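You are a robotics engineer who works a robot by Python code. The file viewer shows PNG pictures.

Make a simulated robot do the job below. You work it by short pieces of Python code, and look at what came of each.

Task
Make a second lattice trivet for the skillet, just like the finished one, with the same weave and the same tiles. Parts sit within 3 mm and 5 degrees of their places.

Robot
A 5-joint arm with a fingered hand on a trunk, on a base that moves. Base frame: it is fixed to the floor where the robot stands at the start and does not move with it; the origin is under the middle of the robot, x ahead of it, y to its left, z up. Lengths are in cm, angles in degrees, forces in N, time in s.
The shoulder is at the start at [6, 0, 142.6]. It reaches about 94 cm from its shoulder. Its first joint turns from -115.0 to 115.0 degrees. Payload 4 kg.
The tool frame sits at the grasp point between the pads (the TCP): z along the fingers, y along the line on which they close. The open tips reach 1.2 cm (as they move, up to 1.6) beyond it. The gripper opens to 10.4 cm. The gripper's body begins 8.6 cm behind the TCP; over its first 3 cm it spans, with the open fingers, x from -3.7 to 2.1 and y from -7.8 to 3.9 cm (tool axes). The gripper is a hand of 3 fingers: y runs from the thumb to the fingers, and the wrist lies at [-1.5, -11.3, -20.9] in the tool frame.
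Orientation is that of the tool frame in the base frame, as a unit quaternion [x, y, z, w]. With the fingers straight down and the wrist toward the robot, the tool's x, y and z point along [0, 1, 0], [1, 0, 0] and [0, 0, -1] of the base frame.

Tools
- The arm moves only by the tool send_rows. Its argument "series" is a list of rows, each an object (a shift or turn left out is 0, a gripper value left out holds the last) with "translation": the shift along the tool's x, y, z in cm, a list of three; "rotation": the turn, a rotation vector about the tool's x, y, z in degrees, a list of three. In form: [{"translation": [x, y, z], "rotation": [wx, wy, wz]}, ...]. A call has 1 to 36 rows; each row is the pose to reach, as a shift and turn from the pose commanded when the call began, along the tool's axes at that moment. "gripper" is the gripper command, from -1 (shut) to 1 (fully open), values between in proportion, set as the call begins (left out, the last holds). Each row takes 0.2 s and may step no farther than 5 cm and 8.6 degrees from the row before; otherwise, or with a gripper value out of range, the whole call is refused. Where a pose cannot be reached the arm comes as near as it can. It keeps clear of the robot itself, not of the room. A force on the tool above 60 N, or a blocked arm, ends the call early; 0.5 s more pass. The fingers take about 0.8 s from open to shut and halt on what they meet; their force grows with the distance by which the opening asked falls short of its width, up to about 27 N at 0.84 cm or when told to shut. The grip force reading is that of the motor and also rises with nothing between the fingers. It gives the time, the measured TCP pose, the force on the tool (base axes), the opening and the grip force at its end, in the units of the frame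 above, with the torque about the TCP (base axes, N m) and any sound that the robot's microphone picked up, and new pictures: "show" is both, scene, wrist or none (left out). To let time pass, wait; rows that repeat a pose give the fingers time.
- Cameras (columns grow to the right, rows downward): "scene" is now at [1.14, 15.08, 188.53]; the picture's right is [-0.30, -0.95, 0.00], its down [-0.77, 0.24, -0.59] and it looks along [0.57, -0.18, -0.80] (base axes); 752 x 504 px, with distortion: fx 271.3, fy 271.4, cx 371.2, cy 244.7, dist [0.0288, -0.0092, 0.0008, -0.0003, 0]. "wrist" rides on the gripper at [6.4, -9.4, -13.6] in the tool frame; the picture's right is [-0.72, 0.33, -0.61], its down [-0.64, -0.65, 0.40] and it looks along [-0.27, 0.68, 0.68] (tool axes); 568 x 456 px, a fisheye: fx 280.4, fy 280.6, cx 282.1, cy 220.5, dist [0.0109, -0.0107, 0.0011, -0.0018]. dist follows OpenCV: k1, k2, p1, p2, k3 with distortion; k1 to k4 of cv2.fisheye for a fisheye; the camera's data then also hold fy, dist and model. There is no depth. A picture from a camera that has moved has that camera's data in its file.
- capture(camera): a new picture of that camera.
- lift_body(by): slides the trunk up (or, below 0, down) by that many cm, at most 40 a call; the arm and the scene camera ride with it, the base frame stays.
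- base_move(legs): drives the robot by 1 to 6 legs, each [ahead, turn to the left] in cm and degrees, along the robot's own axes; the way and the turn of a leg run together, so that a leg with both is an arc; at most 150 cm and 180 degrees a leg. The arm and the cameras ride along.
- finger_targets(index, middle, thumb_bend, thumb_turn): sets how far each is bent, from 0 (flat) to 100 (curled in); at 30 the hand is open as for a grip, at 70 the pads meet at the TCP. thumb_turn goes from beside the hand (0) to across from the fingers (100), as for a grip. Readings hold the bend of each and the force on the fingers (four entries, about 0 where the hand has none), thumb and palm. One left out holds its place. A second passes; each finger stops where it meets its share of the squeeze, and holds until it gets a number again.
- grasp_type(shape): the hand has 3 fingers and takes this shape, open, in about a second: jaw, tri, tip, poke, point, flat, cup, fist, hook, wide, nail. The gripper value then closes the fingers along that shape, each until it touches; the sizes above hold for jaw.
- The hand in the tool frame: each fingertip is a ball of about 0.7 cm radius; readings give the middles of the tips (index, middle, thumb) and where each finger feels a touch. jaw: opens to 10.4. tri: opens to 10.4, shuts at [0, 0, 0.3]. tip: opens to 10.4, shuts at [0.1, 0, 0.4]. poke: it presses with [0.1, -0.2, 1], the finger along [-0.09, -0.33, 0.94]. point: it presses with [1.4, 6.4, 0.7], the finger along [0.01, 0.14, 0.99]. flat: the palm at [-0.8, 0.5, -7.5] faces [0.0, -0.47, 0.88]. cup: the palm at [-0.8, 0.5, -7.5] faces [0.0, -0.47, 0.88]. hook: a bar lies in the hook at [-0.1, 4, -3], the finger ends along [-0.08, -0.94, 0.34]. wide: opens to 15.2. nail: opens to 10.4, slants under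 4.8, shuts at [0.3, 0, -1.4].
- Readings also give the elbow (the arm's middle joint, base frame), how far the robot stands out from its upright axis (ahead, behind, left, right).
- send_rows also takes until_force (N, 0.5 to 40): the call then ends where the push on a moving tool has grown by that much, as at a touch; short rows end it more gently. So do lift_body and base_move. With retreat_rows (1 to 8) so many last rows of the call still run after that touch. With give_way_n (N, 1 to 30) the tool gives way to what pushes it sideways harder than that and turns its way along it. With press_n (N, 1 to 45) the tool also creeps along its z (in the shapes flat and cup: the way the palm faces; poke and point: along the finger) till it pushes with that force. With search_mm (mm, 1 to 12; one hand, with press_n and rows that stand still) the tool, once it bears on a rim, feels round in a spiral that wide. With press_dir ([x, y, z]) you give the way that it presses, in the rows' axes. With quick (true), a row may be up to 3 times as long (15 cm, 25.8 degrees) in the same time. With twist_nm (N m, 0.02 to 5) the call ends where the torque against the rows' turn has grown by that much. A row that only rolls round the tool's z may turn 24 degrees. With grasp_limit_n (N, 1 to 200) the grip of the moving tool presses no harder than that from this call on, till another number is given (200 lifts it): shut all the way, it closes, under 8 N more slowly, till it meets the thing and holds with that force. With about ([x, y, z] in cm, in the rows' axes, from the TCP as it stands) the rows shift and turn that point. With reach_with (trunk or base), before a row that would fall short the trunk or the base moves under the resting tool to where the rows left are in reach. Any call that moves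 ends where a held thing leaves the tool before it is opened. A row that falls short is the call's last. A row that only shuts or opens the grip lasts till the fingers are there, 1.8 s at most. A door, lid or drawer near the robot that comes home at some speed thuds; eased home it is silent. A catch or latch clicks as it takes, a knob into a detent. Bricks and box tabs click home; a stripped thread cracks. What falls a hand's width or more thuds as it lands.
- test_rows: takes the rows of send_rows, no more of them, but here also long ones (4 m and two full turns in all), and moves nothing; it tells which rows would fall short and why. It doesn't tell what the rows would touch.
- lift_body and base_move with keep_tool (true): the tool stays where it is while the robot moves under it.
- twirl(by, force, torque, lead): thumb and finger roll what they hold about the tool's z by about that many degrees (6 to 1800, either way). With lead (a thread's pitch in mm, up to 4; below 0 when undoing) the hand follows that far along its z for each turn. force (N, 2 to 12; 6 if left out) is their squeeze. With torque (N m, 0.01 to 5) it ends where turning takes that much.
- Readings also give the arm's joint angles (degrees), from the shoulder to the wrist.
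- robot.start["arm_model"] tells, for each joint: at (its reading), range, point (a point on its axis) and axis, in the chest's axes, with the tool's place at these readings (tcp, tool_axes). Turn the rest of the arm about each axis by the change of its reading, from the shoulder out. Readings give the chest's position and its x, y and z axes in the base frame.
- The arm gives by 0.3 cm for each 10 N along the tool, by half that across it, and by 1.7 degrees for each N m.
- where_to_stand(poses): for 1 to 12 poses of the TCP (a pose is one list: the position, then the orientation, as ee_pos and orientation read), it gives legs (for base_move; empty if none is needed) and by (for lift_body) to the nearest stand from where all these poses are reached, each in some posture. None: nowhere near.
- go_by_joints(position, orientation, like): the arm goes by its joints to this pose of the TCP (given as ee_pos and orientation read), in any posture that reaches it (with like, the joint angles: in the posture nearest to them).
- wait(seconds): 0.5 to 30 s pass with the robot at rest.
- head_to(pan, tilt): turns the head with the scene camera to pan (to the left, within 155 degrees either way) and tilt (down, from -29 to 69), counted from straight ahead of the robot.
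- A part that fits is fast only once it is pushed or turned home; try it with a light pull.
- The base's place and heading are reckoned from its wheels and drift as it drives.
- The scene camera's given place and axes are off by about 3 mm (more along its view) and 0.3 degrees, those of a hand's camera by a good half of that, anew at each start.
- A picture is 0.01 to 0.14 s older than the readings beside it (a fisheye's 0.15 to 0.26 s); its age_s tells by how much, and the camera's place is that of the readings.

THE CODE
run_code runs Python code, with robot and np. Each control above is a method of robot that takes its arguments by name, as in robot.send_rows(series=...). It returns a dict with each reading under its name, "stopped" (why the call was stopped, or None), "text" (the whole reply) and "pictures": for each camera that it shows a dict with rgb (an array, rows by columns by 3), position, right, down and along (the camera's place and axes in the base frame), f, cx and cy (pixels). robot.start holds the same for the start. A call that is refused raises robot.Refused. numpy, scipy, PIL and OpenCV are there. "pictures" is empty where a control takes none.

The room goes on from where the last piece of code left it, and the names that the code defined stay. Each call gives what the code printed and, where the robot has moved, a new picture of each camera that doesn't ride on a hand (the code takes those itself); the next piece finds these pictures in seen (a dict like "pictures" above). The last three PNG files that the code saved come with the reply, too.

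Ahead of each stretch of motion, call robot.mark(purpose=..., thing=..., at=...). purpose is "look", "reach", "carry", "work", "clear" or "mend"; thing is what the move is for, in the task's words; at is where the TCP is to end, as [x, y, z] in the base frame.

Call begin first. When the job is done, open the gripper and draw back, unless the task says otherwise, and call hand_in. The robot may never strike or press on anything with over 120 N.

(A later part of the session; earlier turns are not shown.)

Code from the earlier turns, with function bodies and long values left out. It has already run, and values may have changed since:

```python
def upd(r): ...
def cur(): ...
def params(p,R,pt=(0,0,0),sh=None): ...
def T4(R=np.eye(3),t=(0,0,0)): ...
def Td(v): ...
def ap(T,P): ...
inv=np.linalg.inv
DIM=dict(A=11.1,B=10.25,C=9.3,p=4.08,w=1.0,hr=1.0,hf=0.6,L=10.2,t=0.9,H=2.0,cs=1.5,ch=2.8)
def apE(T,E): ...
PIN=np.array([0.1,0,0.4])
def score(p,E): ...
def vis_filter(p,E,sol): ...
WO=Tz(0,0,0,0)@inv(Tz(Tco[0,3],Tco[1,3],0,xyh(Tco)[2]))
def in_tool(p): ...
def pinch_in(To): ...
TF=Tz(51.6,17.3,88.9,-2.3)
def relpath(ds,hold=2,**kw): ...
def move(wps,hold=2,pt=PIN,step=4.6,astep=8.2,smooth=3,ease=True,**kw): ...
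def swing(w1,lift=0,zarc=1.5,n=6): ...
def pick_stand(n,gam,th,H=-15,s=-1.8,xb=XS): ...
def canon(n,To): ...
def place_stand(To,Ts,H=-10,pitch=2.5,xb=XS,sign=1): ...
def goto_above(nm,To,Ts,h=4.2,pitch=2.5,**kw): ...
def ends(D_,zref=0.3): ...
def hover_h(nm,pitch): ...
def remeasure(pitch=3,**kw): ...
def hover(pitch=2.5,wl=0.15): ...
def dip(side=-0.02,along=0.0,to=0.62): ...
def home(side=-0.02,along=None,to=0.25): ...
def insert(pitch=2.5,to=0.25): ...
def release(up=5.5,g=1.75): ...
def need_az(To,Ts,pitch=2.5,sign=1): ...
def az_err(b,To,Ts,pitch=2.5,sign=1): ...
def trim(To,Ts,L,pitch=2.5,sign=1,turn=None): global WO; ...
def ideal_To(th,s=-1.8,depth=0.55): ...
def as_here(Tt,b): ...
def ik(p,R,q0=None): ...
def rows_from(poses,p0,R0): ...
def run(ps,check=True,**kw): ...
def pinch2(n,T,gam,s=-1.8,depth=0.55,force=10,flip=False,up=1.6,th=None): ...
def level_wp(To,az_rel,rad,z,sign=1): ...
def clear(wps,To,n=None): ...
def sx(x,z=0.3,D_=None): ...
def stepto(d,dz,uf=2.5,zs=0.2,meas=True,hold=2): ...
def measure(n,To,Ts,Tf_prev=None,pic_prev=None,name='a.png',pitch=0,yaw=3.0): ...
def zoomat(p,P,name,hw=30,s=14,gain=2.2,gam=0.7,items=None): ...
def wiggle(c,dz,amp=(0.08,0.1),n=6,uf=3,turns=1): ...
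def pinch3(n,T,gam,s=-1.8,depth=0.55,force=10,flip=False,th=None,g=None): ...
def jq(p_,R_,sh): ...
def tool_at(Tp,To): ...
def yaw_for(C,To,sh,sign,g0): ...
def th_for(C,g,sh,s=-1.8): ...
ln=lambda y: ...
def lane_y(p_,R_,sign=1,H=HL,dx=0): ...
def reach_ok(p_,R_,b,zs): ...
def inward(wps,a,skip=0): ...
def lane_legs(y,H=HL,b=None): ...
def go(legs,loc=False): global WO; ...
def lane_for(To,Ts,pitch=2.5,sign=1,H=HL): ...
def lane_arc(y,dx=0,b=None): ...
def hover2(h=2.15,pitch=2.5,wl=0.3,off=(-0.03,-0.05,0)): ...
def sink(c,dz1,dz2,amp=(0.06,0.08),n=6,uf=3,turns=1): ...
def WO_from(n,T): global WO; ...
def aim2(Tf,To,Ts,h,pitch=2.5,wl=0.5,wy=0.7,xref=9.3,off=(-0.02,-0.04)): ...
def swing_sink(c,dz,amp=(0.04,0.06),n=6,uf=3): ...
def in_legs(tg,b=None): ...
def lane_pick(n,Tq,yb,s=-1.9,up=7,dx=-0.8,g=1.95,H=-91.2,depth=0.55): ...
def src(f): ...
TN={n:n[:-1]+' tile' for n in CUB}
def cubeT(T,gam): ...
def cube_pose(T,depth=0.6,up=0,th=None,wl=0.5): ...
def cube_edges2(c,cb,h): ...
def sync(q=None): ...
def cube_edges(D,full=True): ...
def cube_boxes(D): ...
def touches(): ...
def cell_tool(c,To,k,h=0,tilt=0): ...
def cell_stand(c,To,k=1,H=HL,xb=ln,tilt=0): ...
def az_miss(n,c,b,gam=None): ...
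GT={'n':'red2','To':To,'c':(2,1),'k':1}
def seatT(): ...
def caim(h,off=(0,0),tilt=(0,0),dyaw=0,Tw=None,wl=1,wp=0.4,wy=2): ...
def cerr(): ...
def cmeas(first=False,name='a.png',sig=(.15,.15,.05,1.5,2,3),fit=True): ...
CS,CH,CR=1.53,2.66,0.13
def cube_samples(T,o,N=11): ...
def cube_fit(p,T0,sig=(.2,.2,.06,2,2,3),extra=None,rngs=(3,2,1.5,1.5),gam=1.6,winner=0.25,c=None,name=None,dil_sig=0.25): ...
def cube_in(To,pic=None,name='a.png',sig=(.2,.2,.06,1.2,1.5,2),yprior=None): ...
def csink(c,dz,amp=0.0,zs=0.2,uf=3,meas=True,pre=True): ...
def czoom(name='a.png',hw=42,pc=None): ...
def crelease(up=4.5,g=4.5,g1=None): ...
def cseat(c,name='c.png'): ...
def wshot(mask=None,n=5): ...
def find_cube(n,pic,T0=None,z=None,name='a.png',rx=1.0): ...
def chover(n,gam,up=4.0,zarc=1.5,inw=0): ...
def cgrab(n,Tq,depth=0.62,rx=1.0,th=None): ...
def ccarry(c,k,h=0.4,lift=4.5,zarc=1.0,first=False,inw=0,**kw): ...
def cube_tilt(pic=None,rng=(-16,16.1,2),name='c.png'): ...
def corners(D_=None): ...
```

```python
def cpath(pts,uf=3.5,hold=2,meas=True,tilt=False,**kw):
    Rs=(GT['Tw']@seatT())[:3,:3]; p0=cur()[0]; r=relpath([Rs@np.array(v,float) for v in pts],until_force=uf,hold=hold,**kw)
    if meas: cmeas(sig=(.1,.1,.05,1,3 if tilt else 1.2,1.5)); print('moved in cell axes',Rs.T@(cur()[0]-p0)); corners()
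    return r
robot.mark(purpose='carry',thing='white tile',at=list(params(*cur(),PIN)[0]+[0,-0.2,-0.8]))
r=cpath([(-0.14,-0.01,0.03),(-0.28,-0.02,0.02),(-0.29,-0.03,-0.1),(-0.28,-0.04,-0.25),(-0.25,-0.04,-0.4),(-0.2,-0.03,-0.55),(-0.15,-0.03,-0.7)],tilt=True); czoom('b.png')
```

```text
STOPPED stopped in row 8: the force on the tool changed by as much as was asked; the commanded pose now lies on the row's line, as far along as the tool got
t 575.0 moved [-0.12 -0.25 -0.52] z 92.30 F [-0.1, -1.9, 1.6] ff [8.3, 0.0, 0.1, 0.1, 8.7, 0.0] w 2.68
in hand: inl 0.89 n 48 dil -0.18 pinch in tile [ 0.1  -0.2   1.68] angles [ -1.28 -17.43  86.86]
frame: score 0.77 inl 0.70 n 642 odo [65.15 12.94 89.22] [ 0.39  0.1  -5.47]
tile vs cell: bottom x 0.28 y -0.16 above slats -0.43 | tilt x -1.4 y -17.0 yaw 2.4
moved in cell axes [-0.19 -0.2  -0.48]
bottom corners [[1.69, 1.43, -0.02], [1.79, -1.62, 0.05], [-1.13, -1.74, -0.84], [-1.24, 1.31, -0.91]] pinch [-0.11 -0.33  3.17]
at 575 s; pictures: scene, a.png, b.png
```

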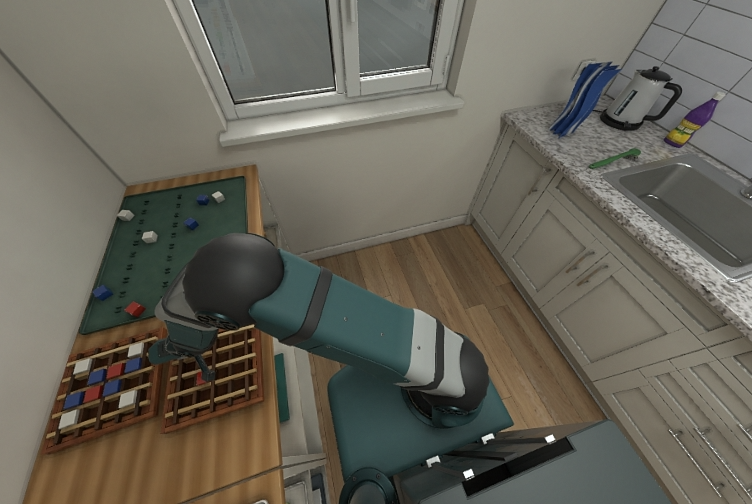

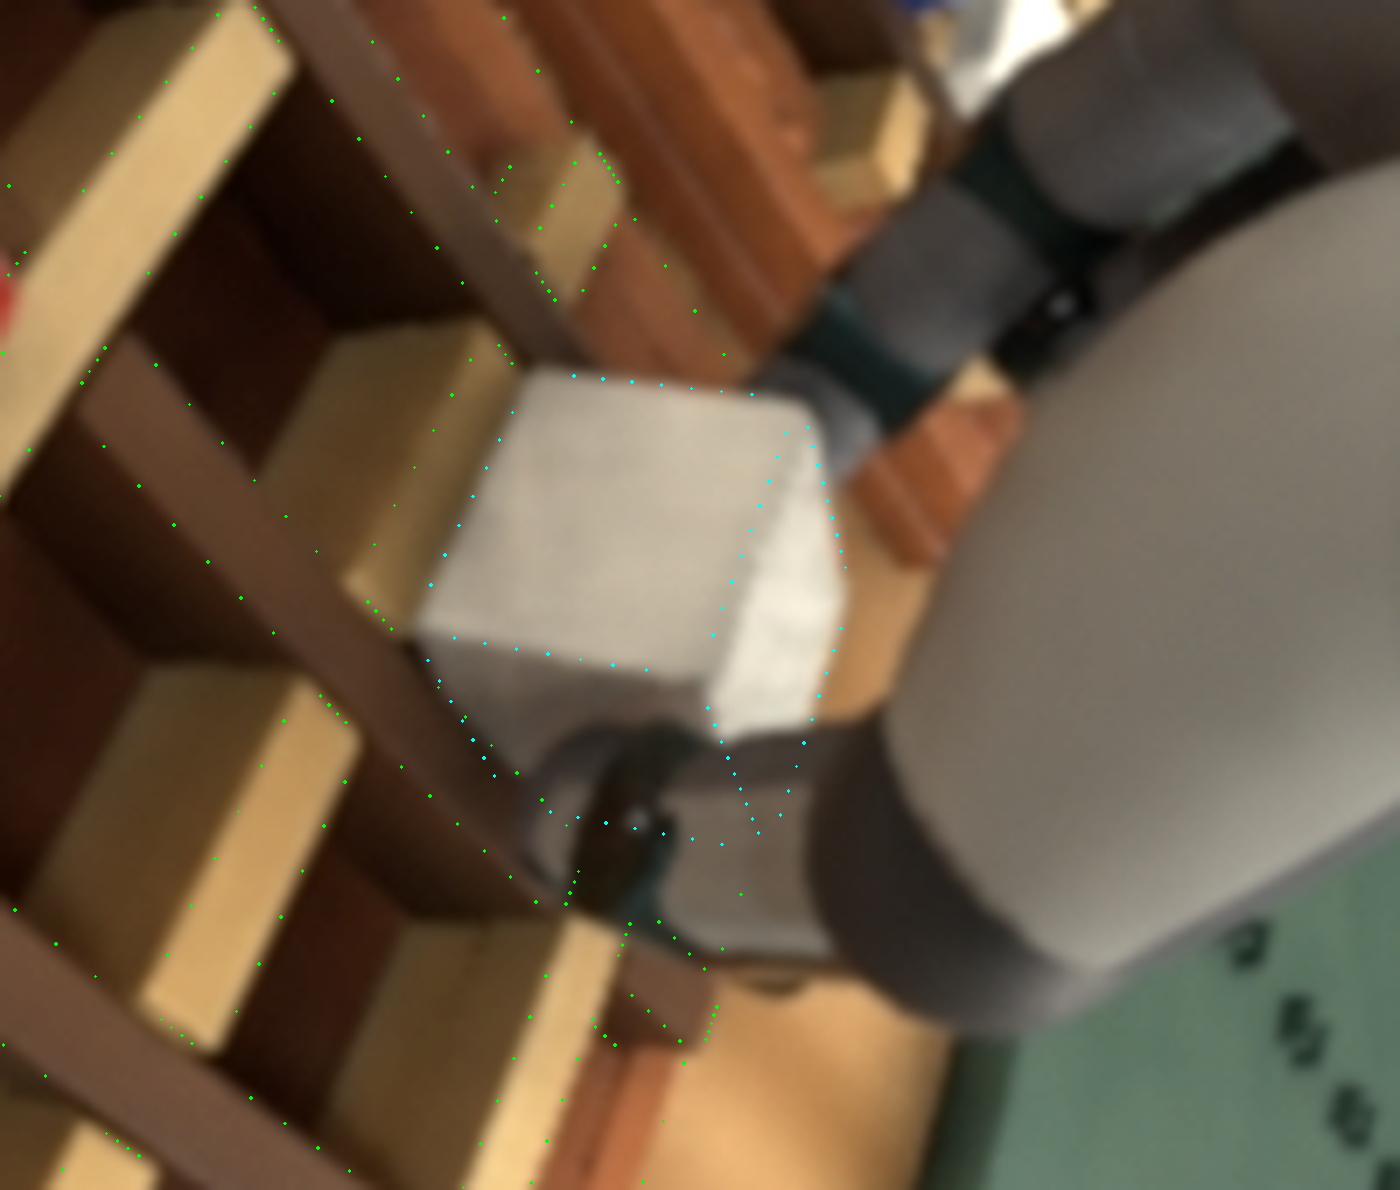

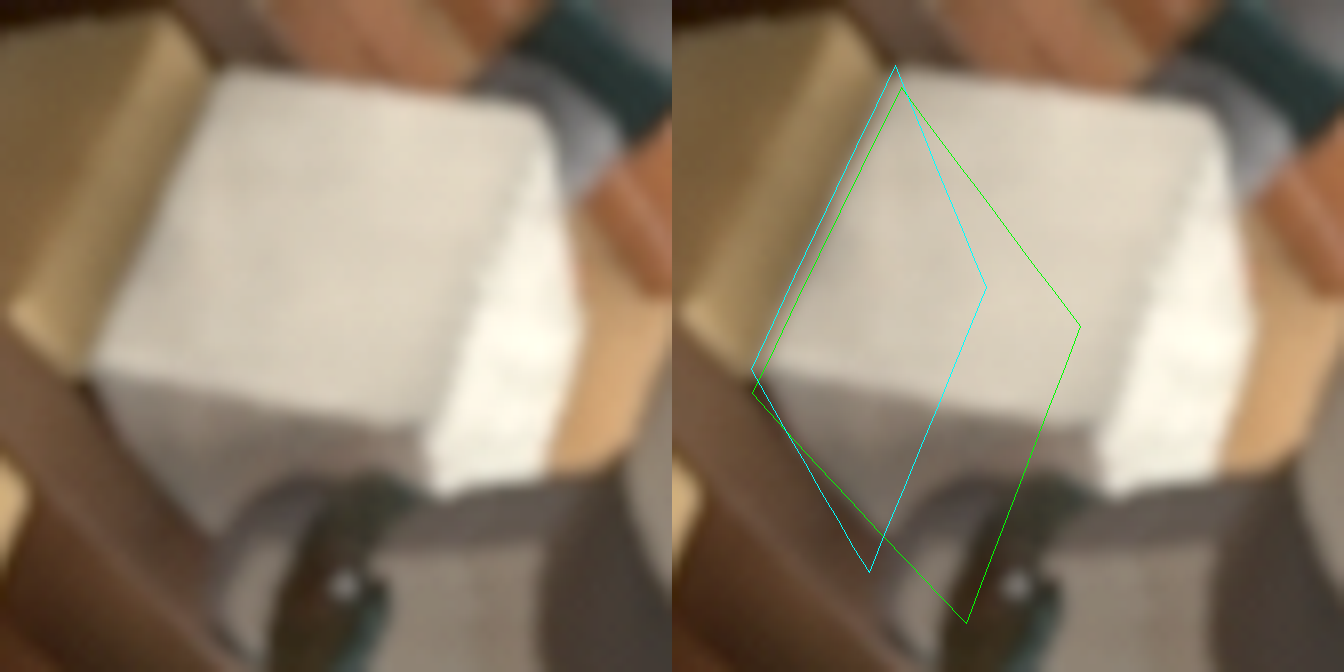

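```python
p_pic,R_pic=cur(); r0=r
r=robot.wait(seconds=0.5); print(r['text']); print('picture-derived',p_pic,'reply at stop',r0['ee_pos'])
upd(r); sync(); print(cur()[0], cur()[1].T@(cur()[0]-np.array(r['ee_pos'])))
```

```text
t: 575.5
ee_pos: [70.56, 6.24, 92.71]
orientation: [0.738, 0.646, -0.128, 0.145]
ft_force: [-1.5, -2.6, 1.9]
mean force: [-0.76, -1.78, 1.9]
ft_torque: [0.01, 0.03, 0.04]
grip_width: 2.68
grasp_force: 9.9
shape: tip
bend: [61.0, 100.0, 58.0, 100.0]
finger forces: [8.6, 0.0, 0.0, 0.1, 9.1, 0.0]
fingertips: [[-0.04, 1.82, 0.34], [-0.8, -0.28, -5.75], [-0.12, -2.24, 0.27]]
touch: [[-0.01, 1.41, 0.28], -, [0.03, -1.77, 0.19]]
joint angles: [-62.8, 45.5, 0.0, 104.5, 0.0, -14.8, -32.1]
elbow: [41.62, 25.53, 140.93]
trunk travel left (down, up): [-71.1, 27.9]
robot x, y, heading: [18.89, 45.59, -95.0]
stands out: [36.1, 28.6, 59.0, 32.6]
chest position: [19.34, 45.58, 119.84]
chest axes: [[-0.0864, -0.9963, -0.0001], [0.9963, -0.0864, 0.0], [0.0, -0.0001, 1.0]]
head pan, tilt: [-17.4, 53.5]
stops so far: 2
picture-derived [70.87  6.28 92.75] reply at stop [70.57, 6.24, 92.71]
[70.87  6.29 92.76] [ 0.07  0.3  -0.06]
at 576 s; pictures: scene
```

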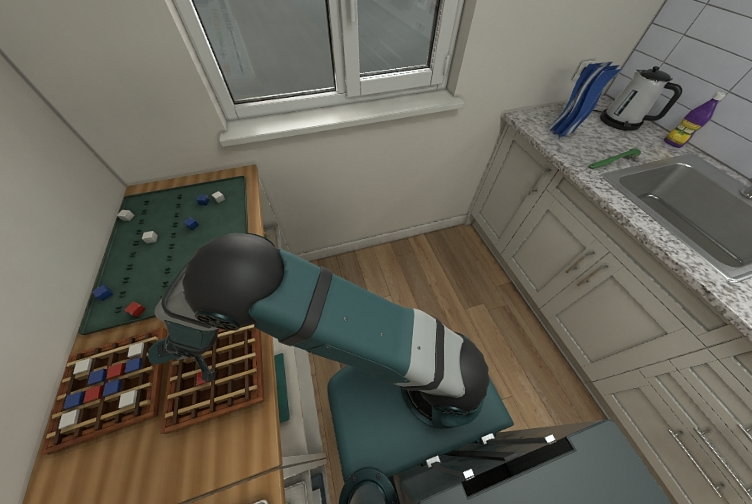

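```python
def cpath(pts,uf=3.5,hold=2,meas=True,tilt=False,**kw):
    Rs=(GT['Tw']@seatT())[:3,:3]; pin=lambda:ap(inv(seatT())@inv(GT['Tf']),PIN); p0=pin(); r=relpath([Rs@np.array(v,float) for v in pts],until_force=uf,hold=hold,**kw)
    if meas:
        cmeas(sig=(.1,.1,.05,1,3 if tilt else 1.2,1.5),fit=tilt!='wide')
        if tilt=='wide': cube_tilt(rng=(-20,12,2))
        print('moved in cell axes',pin()-p0); corners()
    return r
robot.mark(purpose='mend',thing='white tile',at=list(params(*cur(),PIN)[0]+[0,-0.4,0.6]))
r=cpath([(0.03,0.08,0.45),(-0.1,0.12,1.0),(-0.5,0.12,1.15),(-0.8,0.12,1.05),(-0.8,0.12,0.87),(-0.68,0.12,0.78),(-0.55,0.12,0.69),(-0.42,0.12,0.60)],uf=8,tilt='wide'); czoom('b.png')
```

```text
t 577.7 moved [-0.41 -0.4   0.66] z 93.01 F [-0.03, 0.71, 2.4] ff [8.6, 0.0, 0.0, 0.0, 8.4, 0.0] w 2.48
frame: score 0.78 inl 0.71 n 662 odo [64.97 12.83 89.26] [ 0.25  0.04 -5.58]
tile vs cell: bottom x -0.08 y -0.01 above slats 0.28 | tilt x -1.4 y -16.8 yaw 2.3
in hand: inl 0.90 n 51 dil 0.17 pinch in tile [ 0.02 -0.22  1.71] angles [-0.43 -3.15 83.93]
tile vs cell: bottom x -0.39 y 0.02 above slats 0.20 | tilt x -0.5 y -2.9 yaw -0.5
moved in cell axes [-0.35  0.15  0.71]
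bottom corners [[1.15, 1.54, 0.27], [1.12, -1.52, 0.29], [-1.93, -1.5, 0.14], [-1.9, 1.56, 0.11]] pinch [-0.46 -0.18  3.88]
at 578 s; pictures: scene, a.png, c.png, b.png
```

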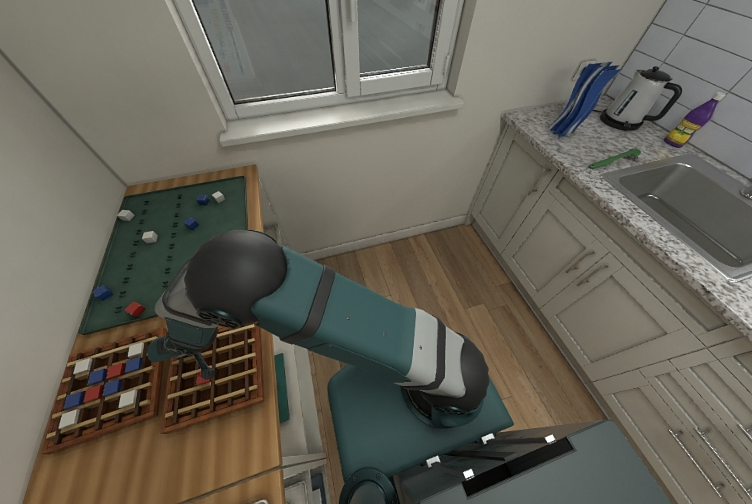

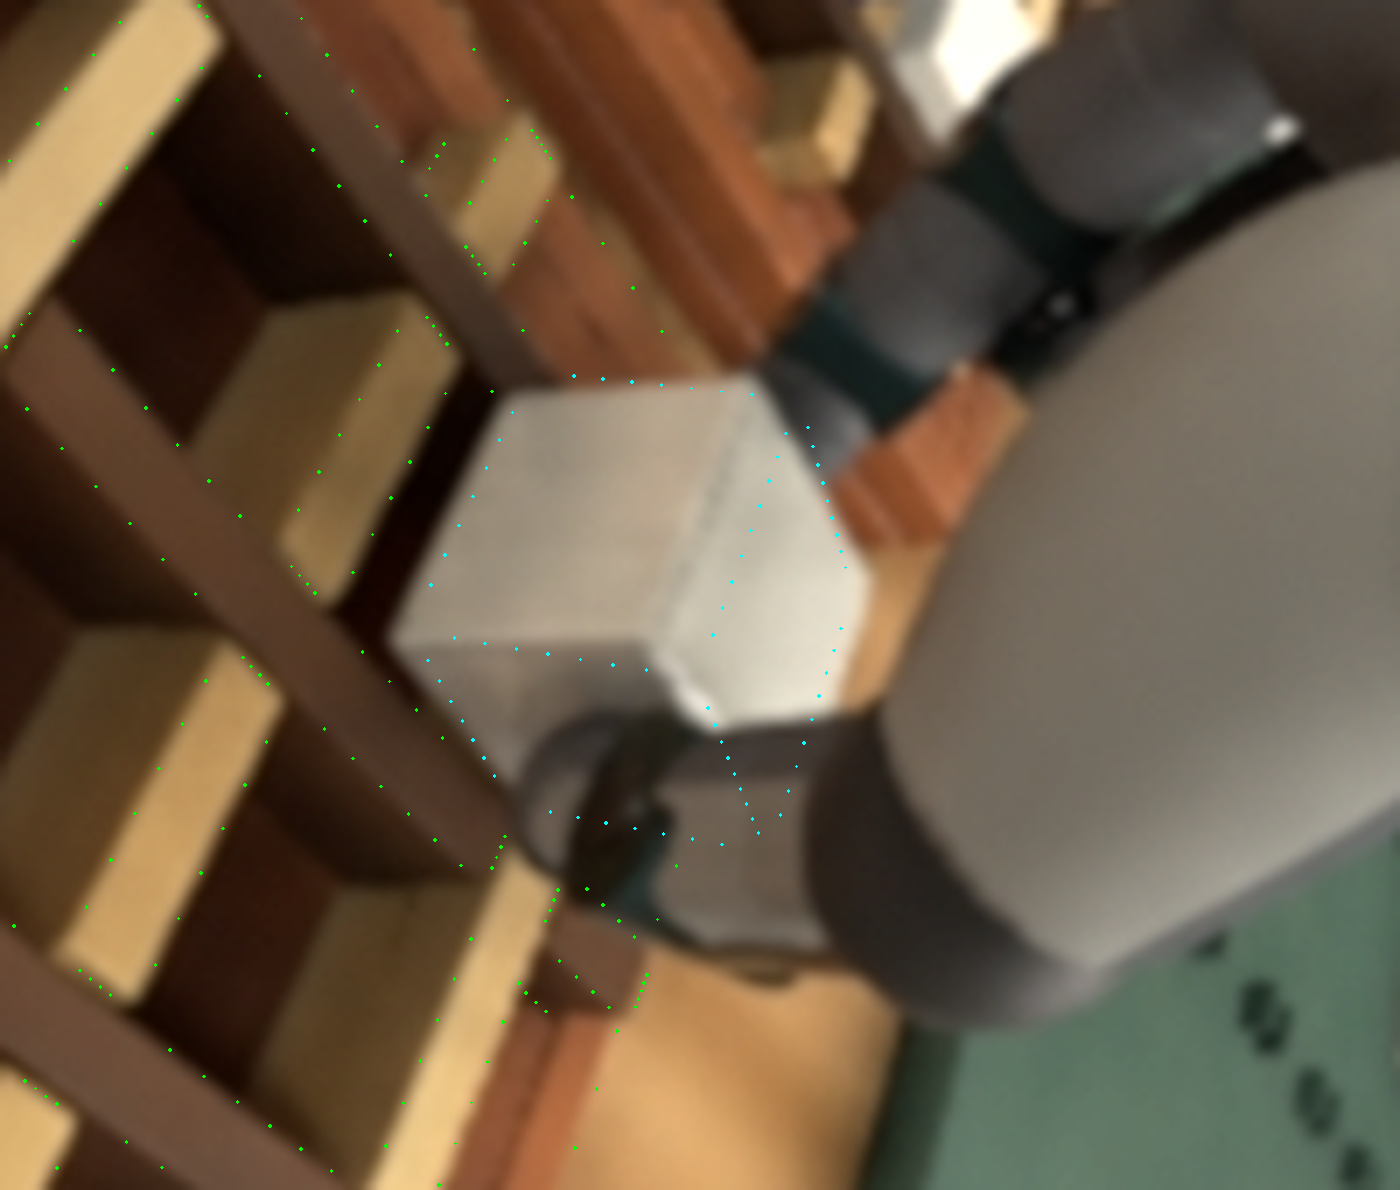

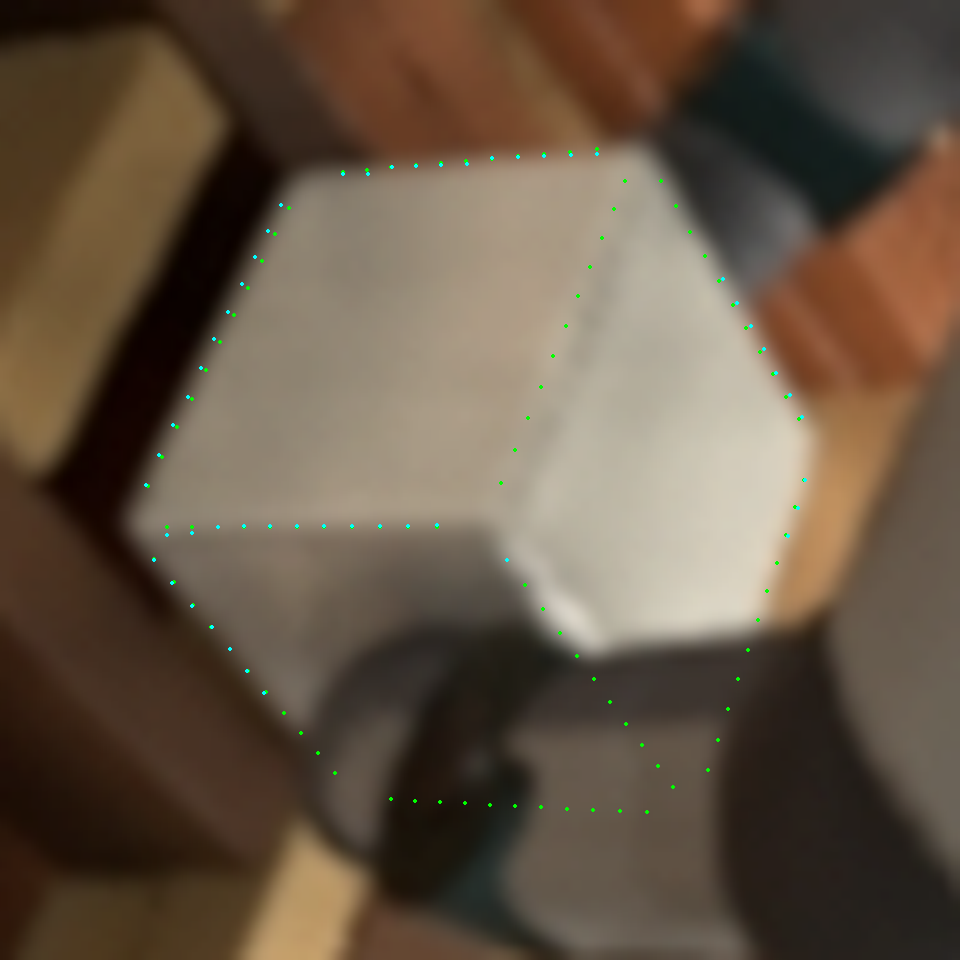

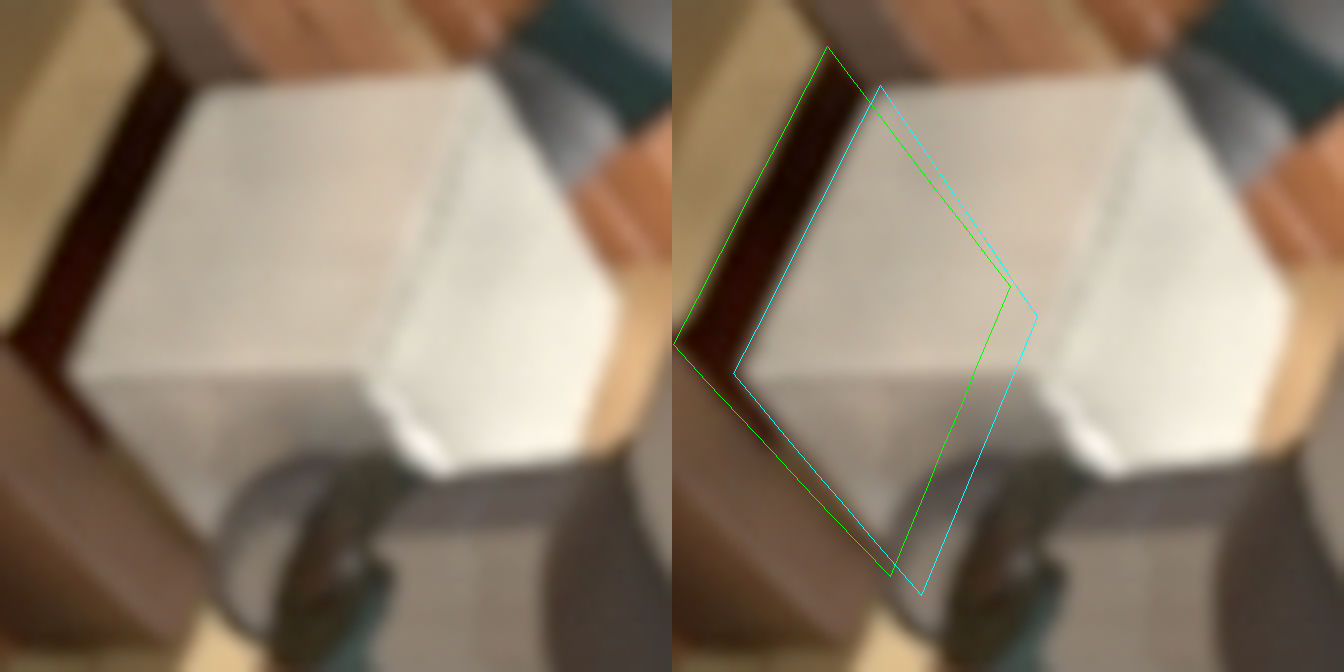

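```python
robot.mark(purpose='carry',thing='white tile',at=list(params(*cur(),PIN)[0]+[0,0.4,-1.0]))
r=cpath([(0.0,0,0.2),(0.2,-0.02,0.25),(0.37,-0.04,0.2),(0.37,-0.04,0.05),(0.37,-0.04,-0.1),(0.37,-0.04,-0.25),(0.37,-0.04,-0.38)],uf=4,tilt=True); czoom('b.png')
```

```text
t 579.7 moved [ 0.09  0.41 -0.58] z 92.52 F [0.11, -0.07, -0.7] ff [8.1, 0.0, 0.1, 0.1, 8.0, 0.0] w 2.43
in hand: inl 0.93 n 52 dil -0.32 pinch in tile [ 0.01 -0.2   1.71] angles [-0.04 -9.95 84.58]
frame: score 0.78 inl 0.71 n 647 odo [65.06 12.91 89.3 ] [ 0.4   0.05 -5.51]
tile vs cell: bottom x 0.15 y -0.06 above slats -0.36 | tilt x -0.1 y -9.6 yaw 0.1
moved in cell axes [ 0.34 -0.08 -0.58]
bottom corners [[1.66, 1.47, -0.1], [1.66, -1.59, -0.1], [-1.36, -1.6, -0.61], [-1.36, 1.46, -0.61]] pinch [-0.12 -0.26  3.3 ]
at 580 s; pictures: scene, a.png, b.png
```

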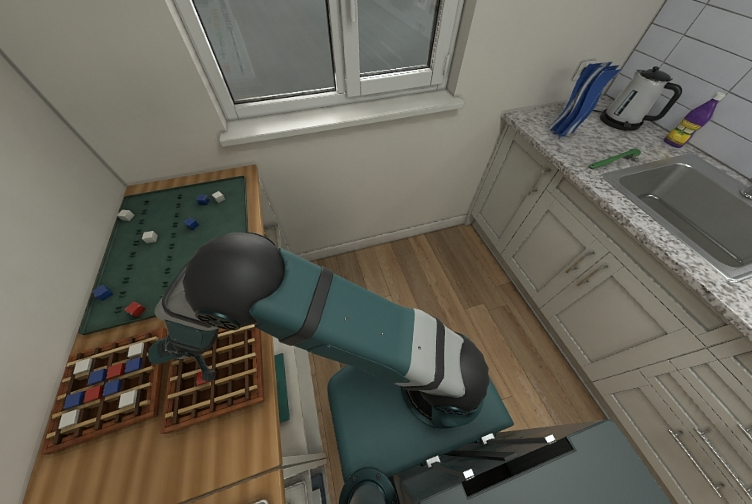

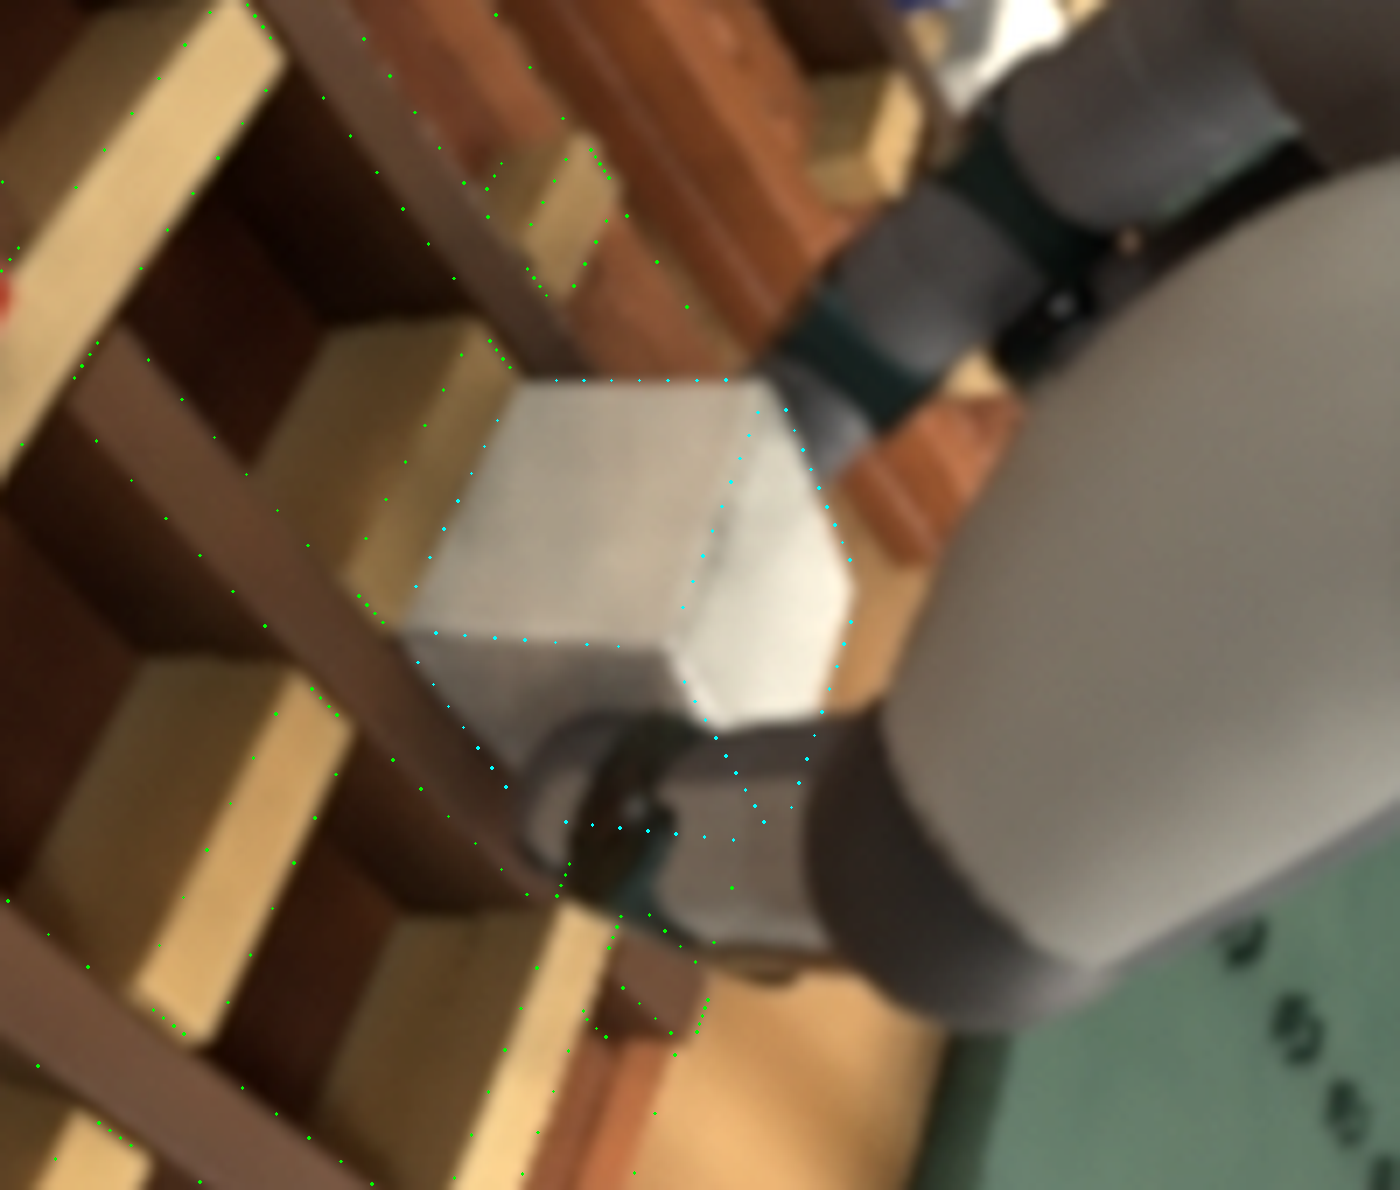

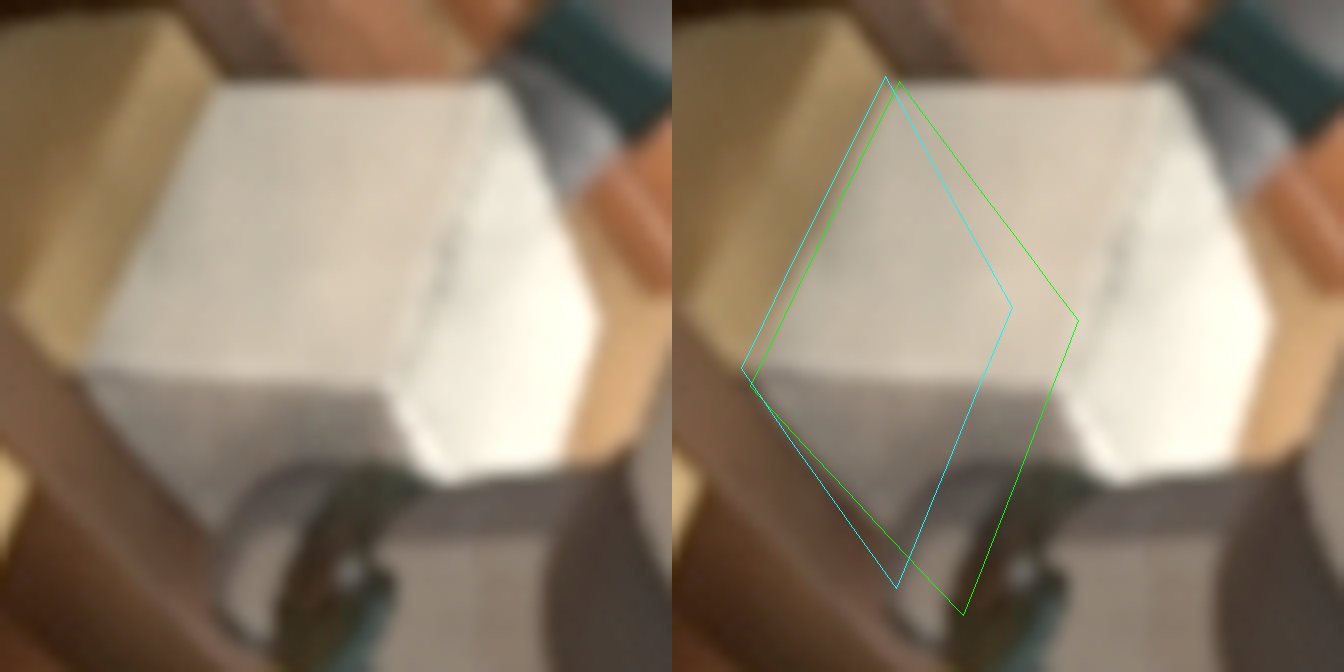

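```python
r=cpath([(-0.04,0.02,0.05),(-0.11,0.03,0.04),(-0.11,0.03,-0.08),(-0.08,0.03,-0.2)],uf=4,tilt=True); czoom('b.png')
```

```text
t 581.1 moved [-0.17 -0.1  -0.33] z 92.22 F [0.03, -0.2, -0.65] ff [8.4, 0.0, 0.0, 0.0, 8.6, 0.0] w 2.69
in hand: inl 0.89 n 56 dil -0.14 pinch in tile [ 0.05 -0.19  1.69] angles [  0.67 -12.13  82.95]
frame: score 0.77 inl 0.68 n 644 odo [65.15 12.87 89.21] [ 0.41  0.03 -5.45]
tile vs cell: bottom x 0.06 y 0.01 above slats -0.48 | tilt x 0.6 y -11.7 yaw -1.6
moved in cell axes [-0.11  0.08 -0.16]
bottom corners [[1.6, 1.5, -0.15], [1.52, -1.56, -0.19], [-1.47, -1.48, -0.81], [-1.39, 1.58, -0.77]] pinch [-0.23 -0.19  3.14]
at 581 s; pictures: scene, a.png, b.png
```

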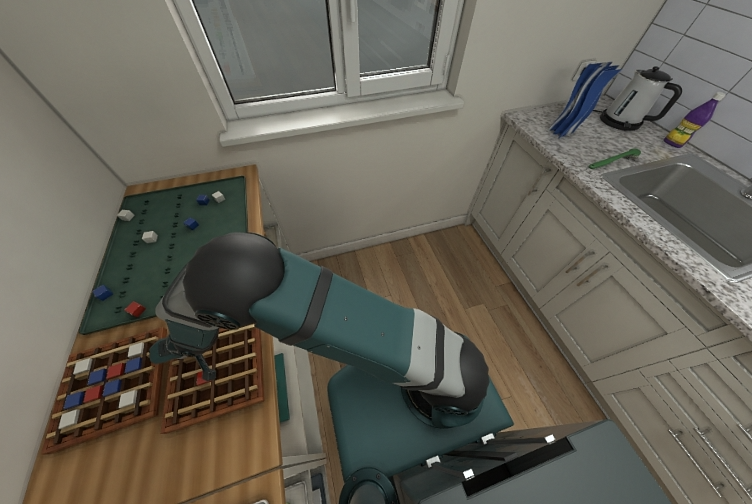

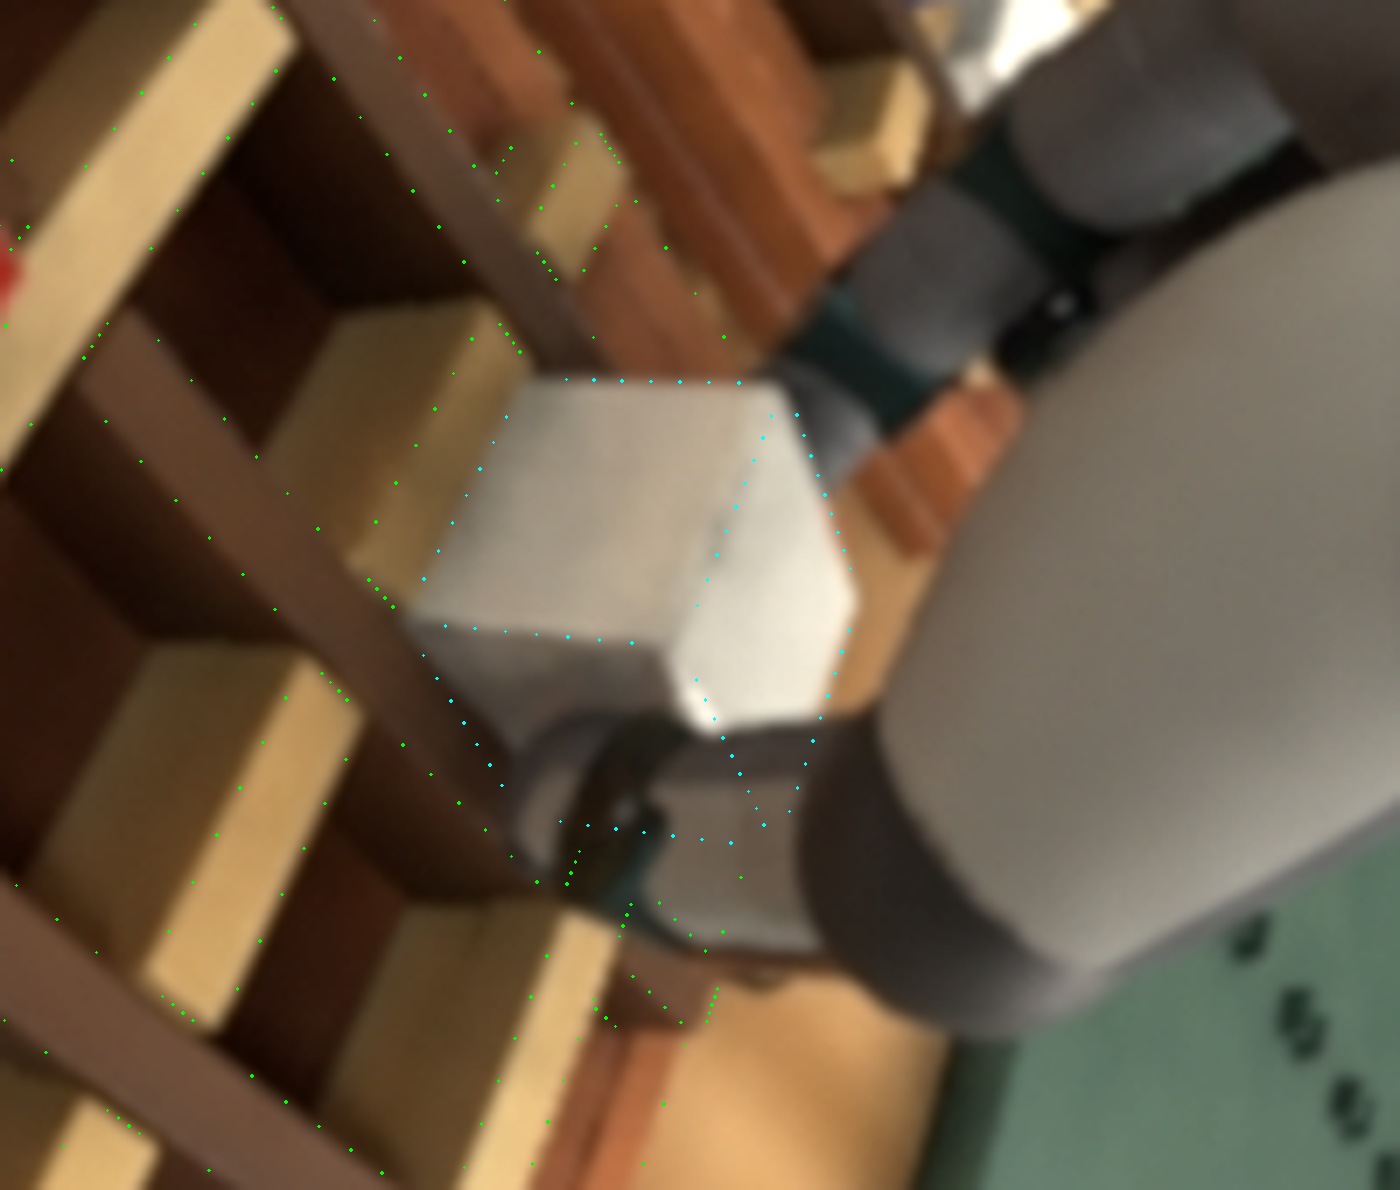

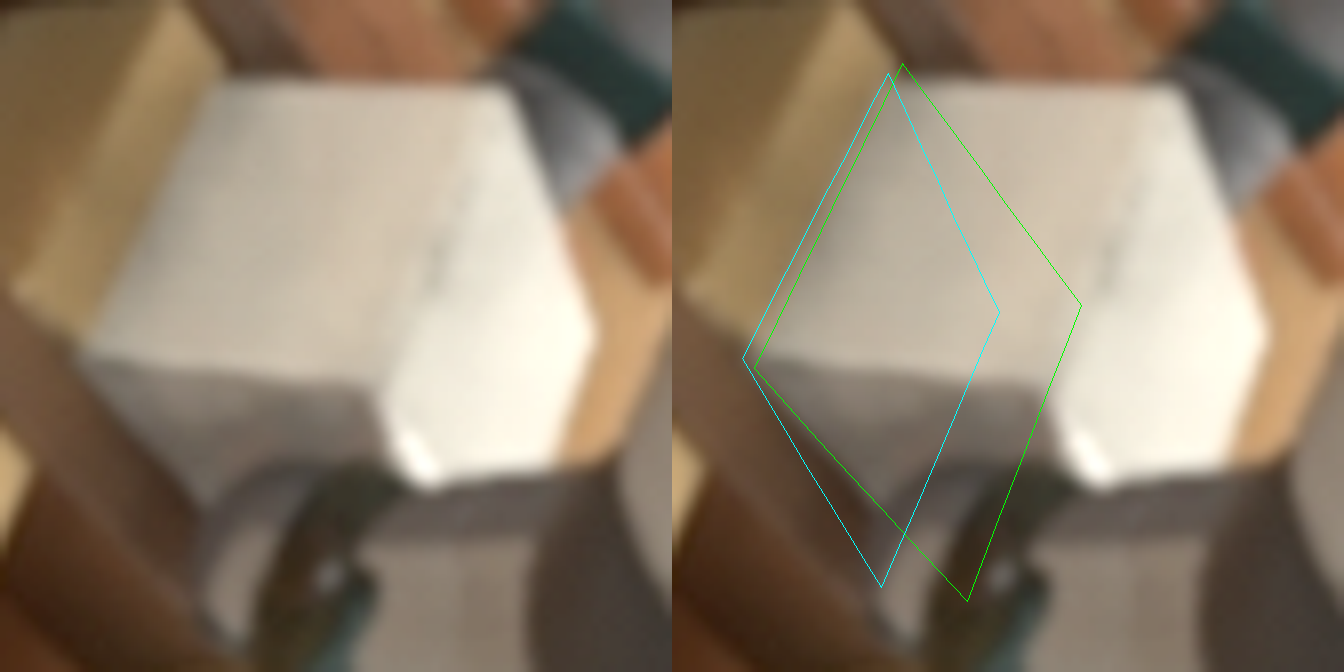

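```python
r=cpath([(0.05,-0.02,-0.1),(0.12,-0.03,-0.19),(0.19,-0.03,-0.27),(0.25,-0.03,-0.34)],uf=5,tilt='wide'); czoom('b.png')
```

```text
t 582.5 moved [-0.19  0.24 -0.24] z 92.06 F [0.12, -0.3, 1.48] ff [8.8, 0.0, 0.0, 0.1, 10.4, 0.0] w 2.74
frame: score 0.77 inl 0.66 n 641 odo [65.02 12.91 89.18] [ 0.25  0.07 -5.56]
tile vs cell: bottom x 0.27 y -0.00 above slats -0.72 | tilt x 0.7 y -11.8 yaw -1.5
in hand: inl 0.96 n 41 dil -0.18 pinch in tile [ 0.09 -0.2   1.63] angles [ 1.45 -9.97 84.42]
tile vs cell: bottom x 0.16 y 0.03 above slats -0.68 | tilt x 1.4 y -9.7 yaw -0.0
moved in cell axes [ 0.2  -0.02 -0.24]
bottom corners [[1.66, 1.56, -0.38], [1.67, -1.5, -0.46], [-1.34, -1.5, -0.97], [-1.36, 1.56, -0.9]] pinch [-0.03 -0.2   2.9 ]
at 583 s; pictures: scene, a.png, c.png, b.png
```

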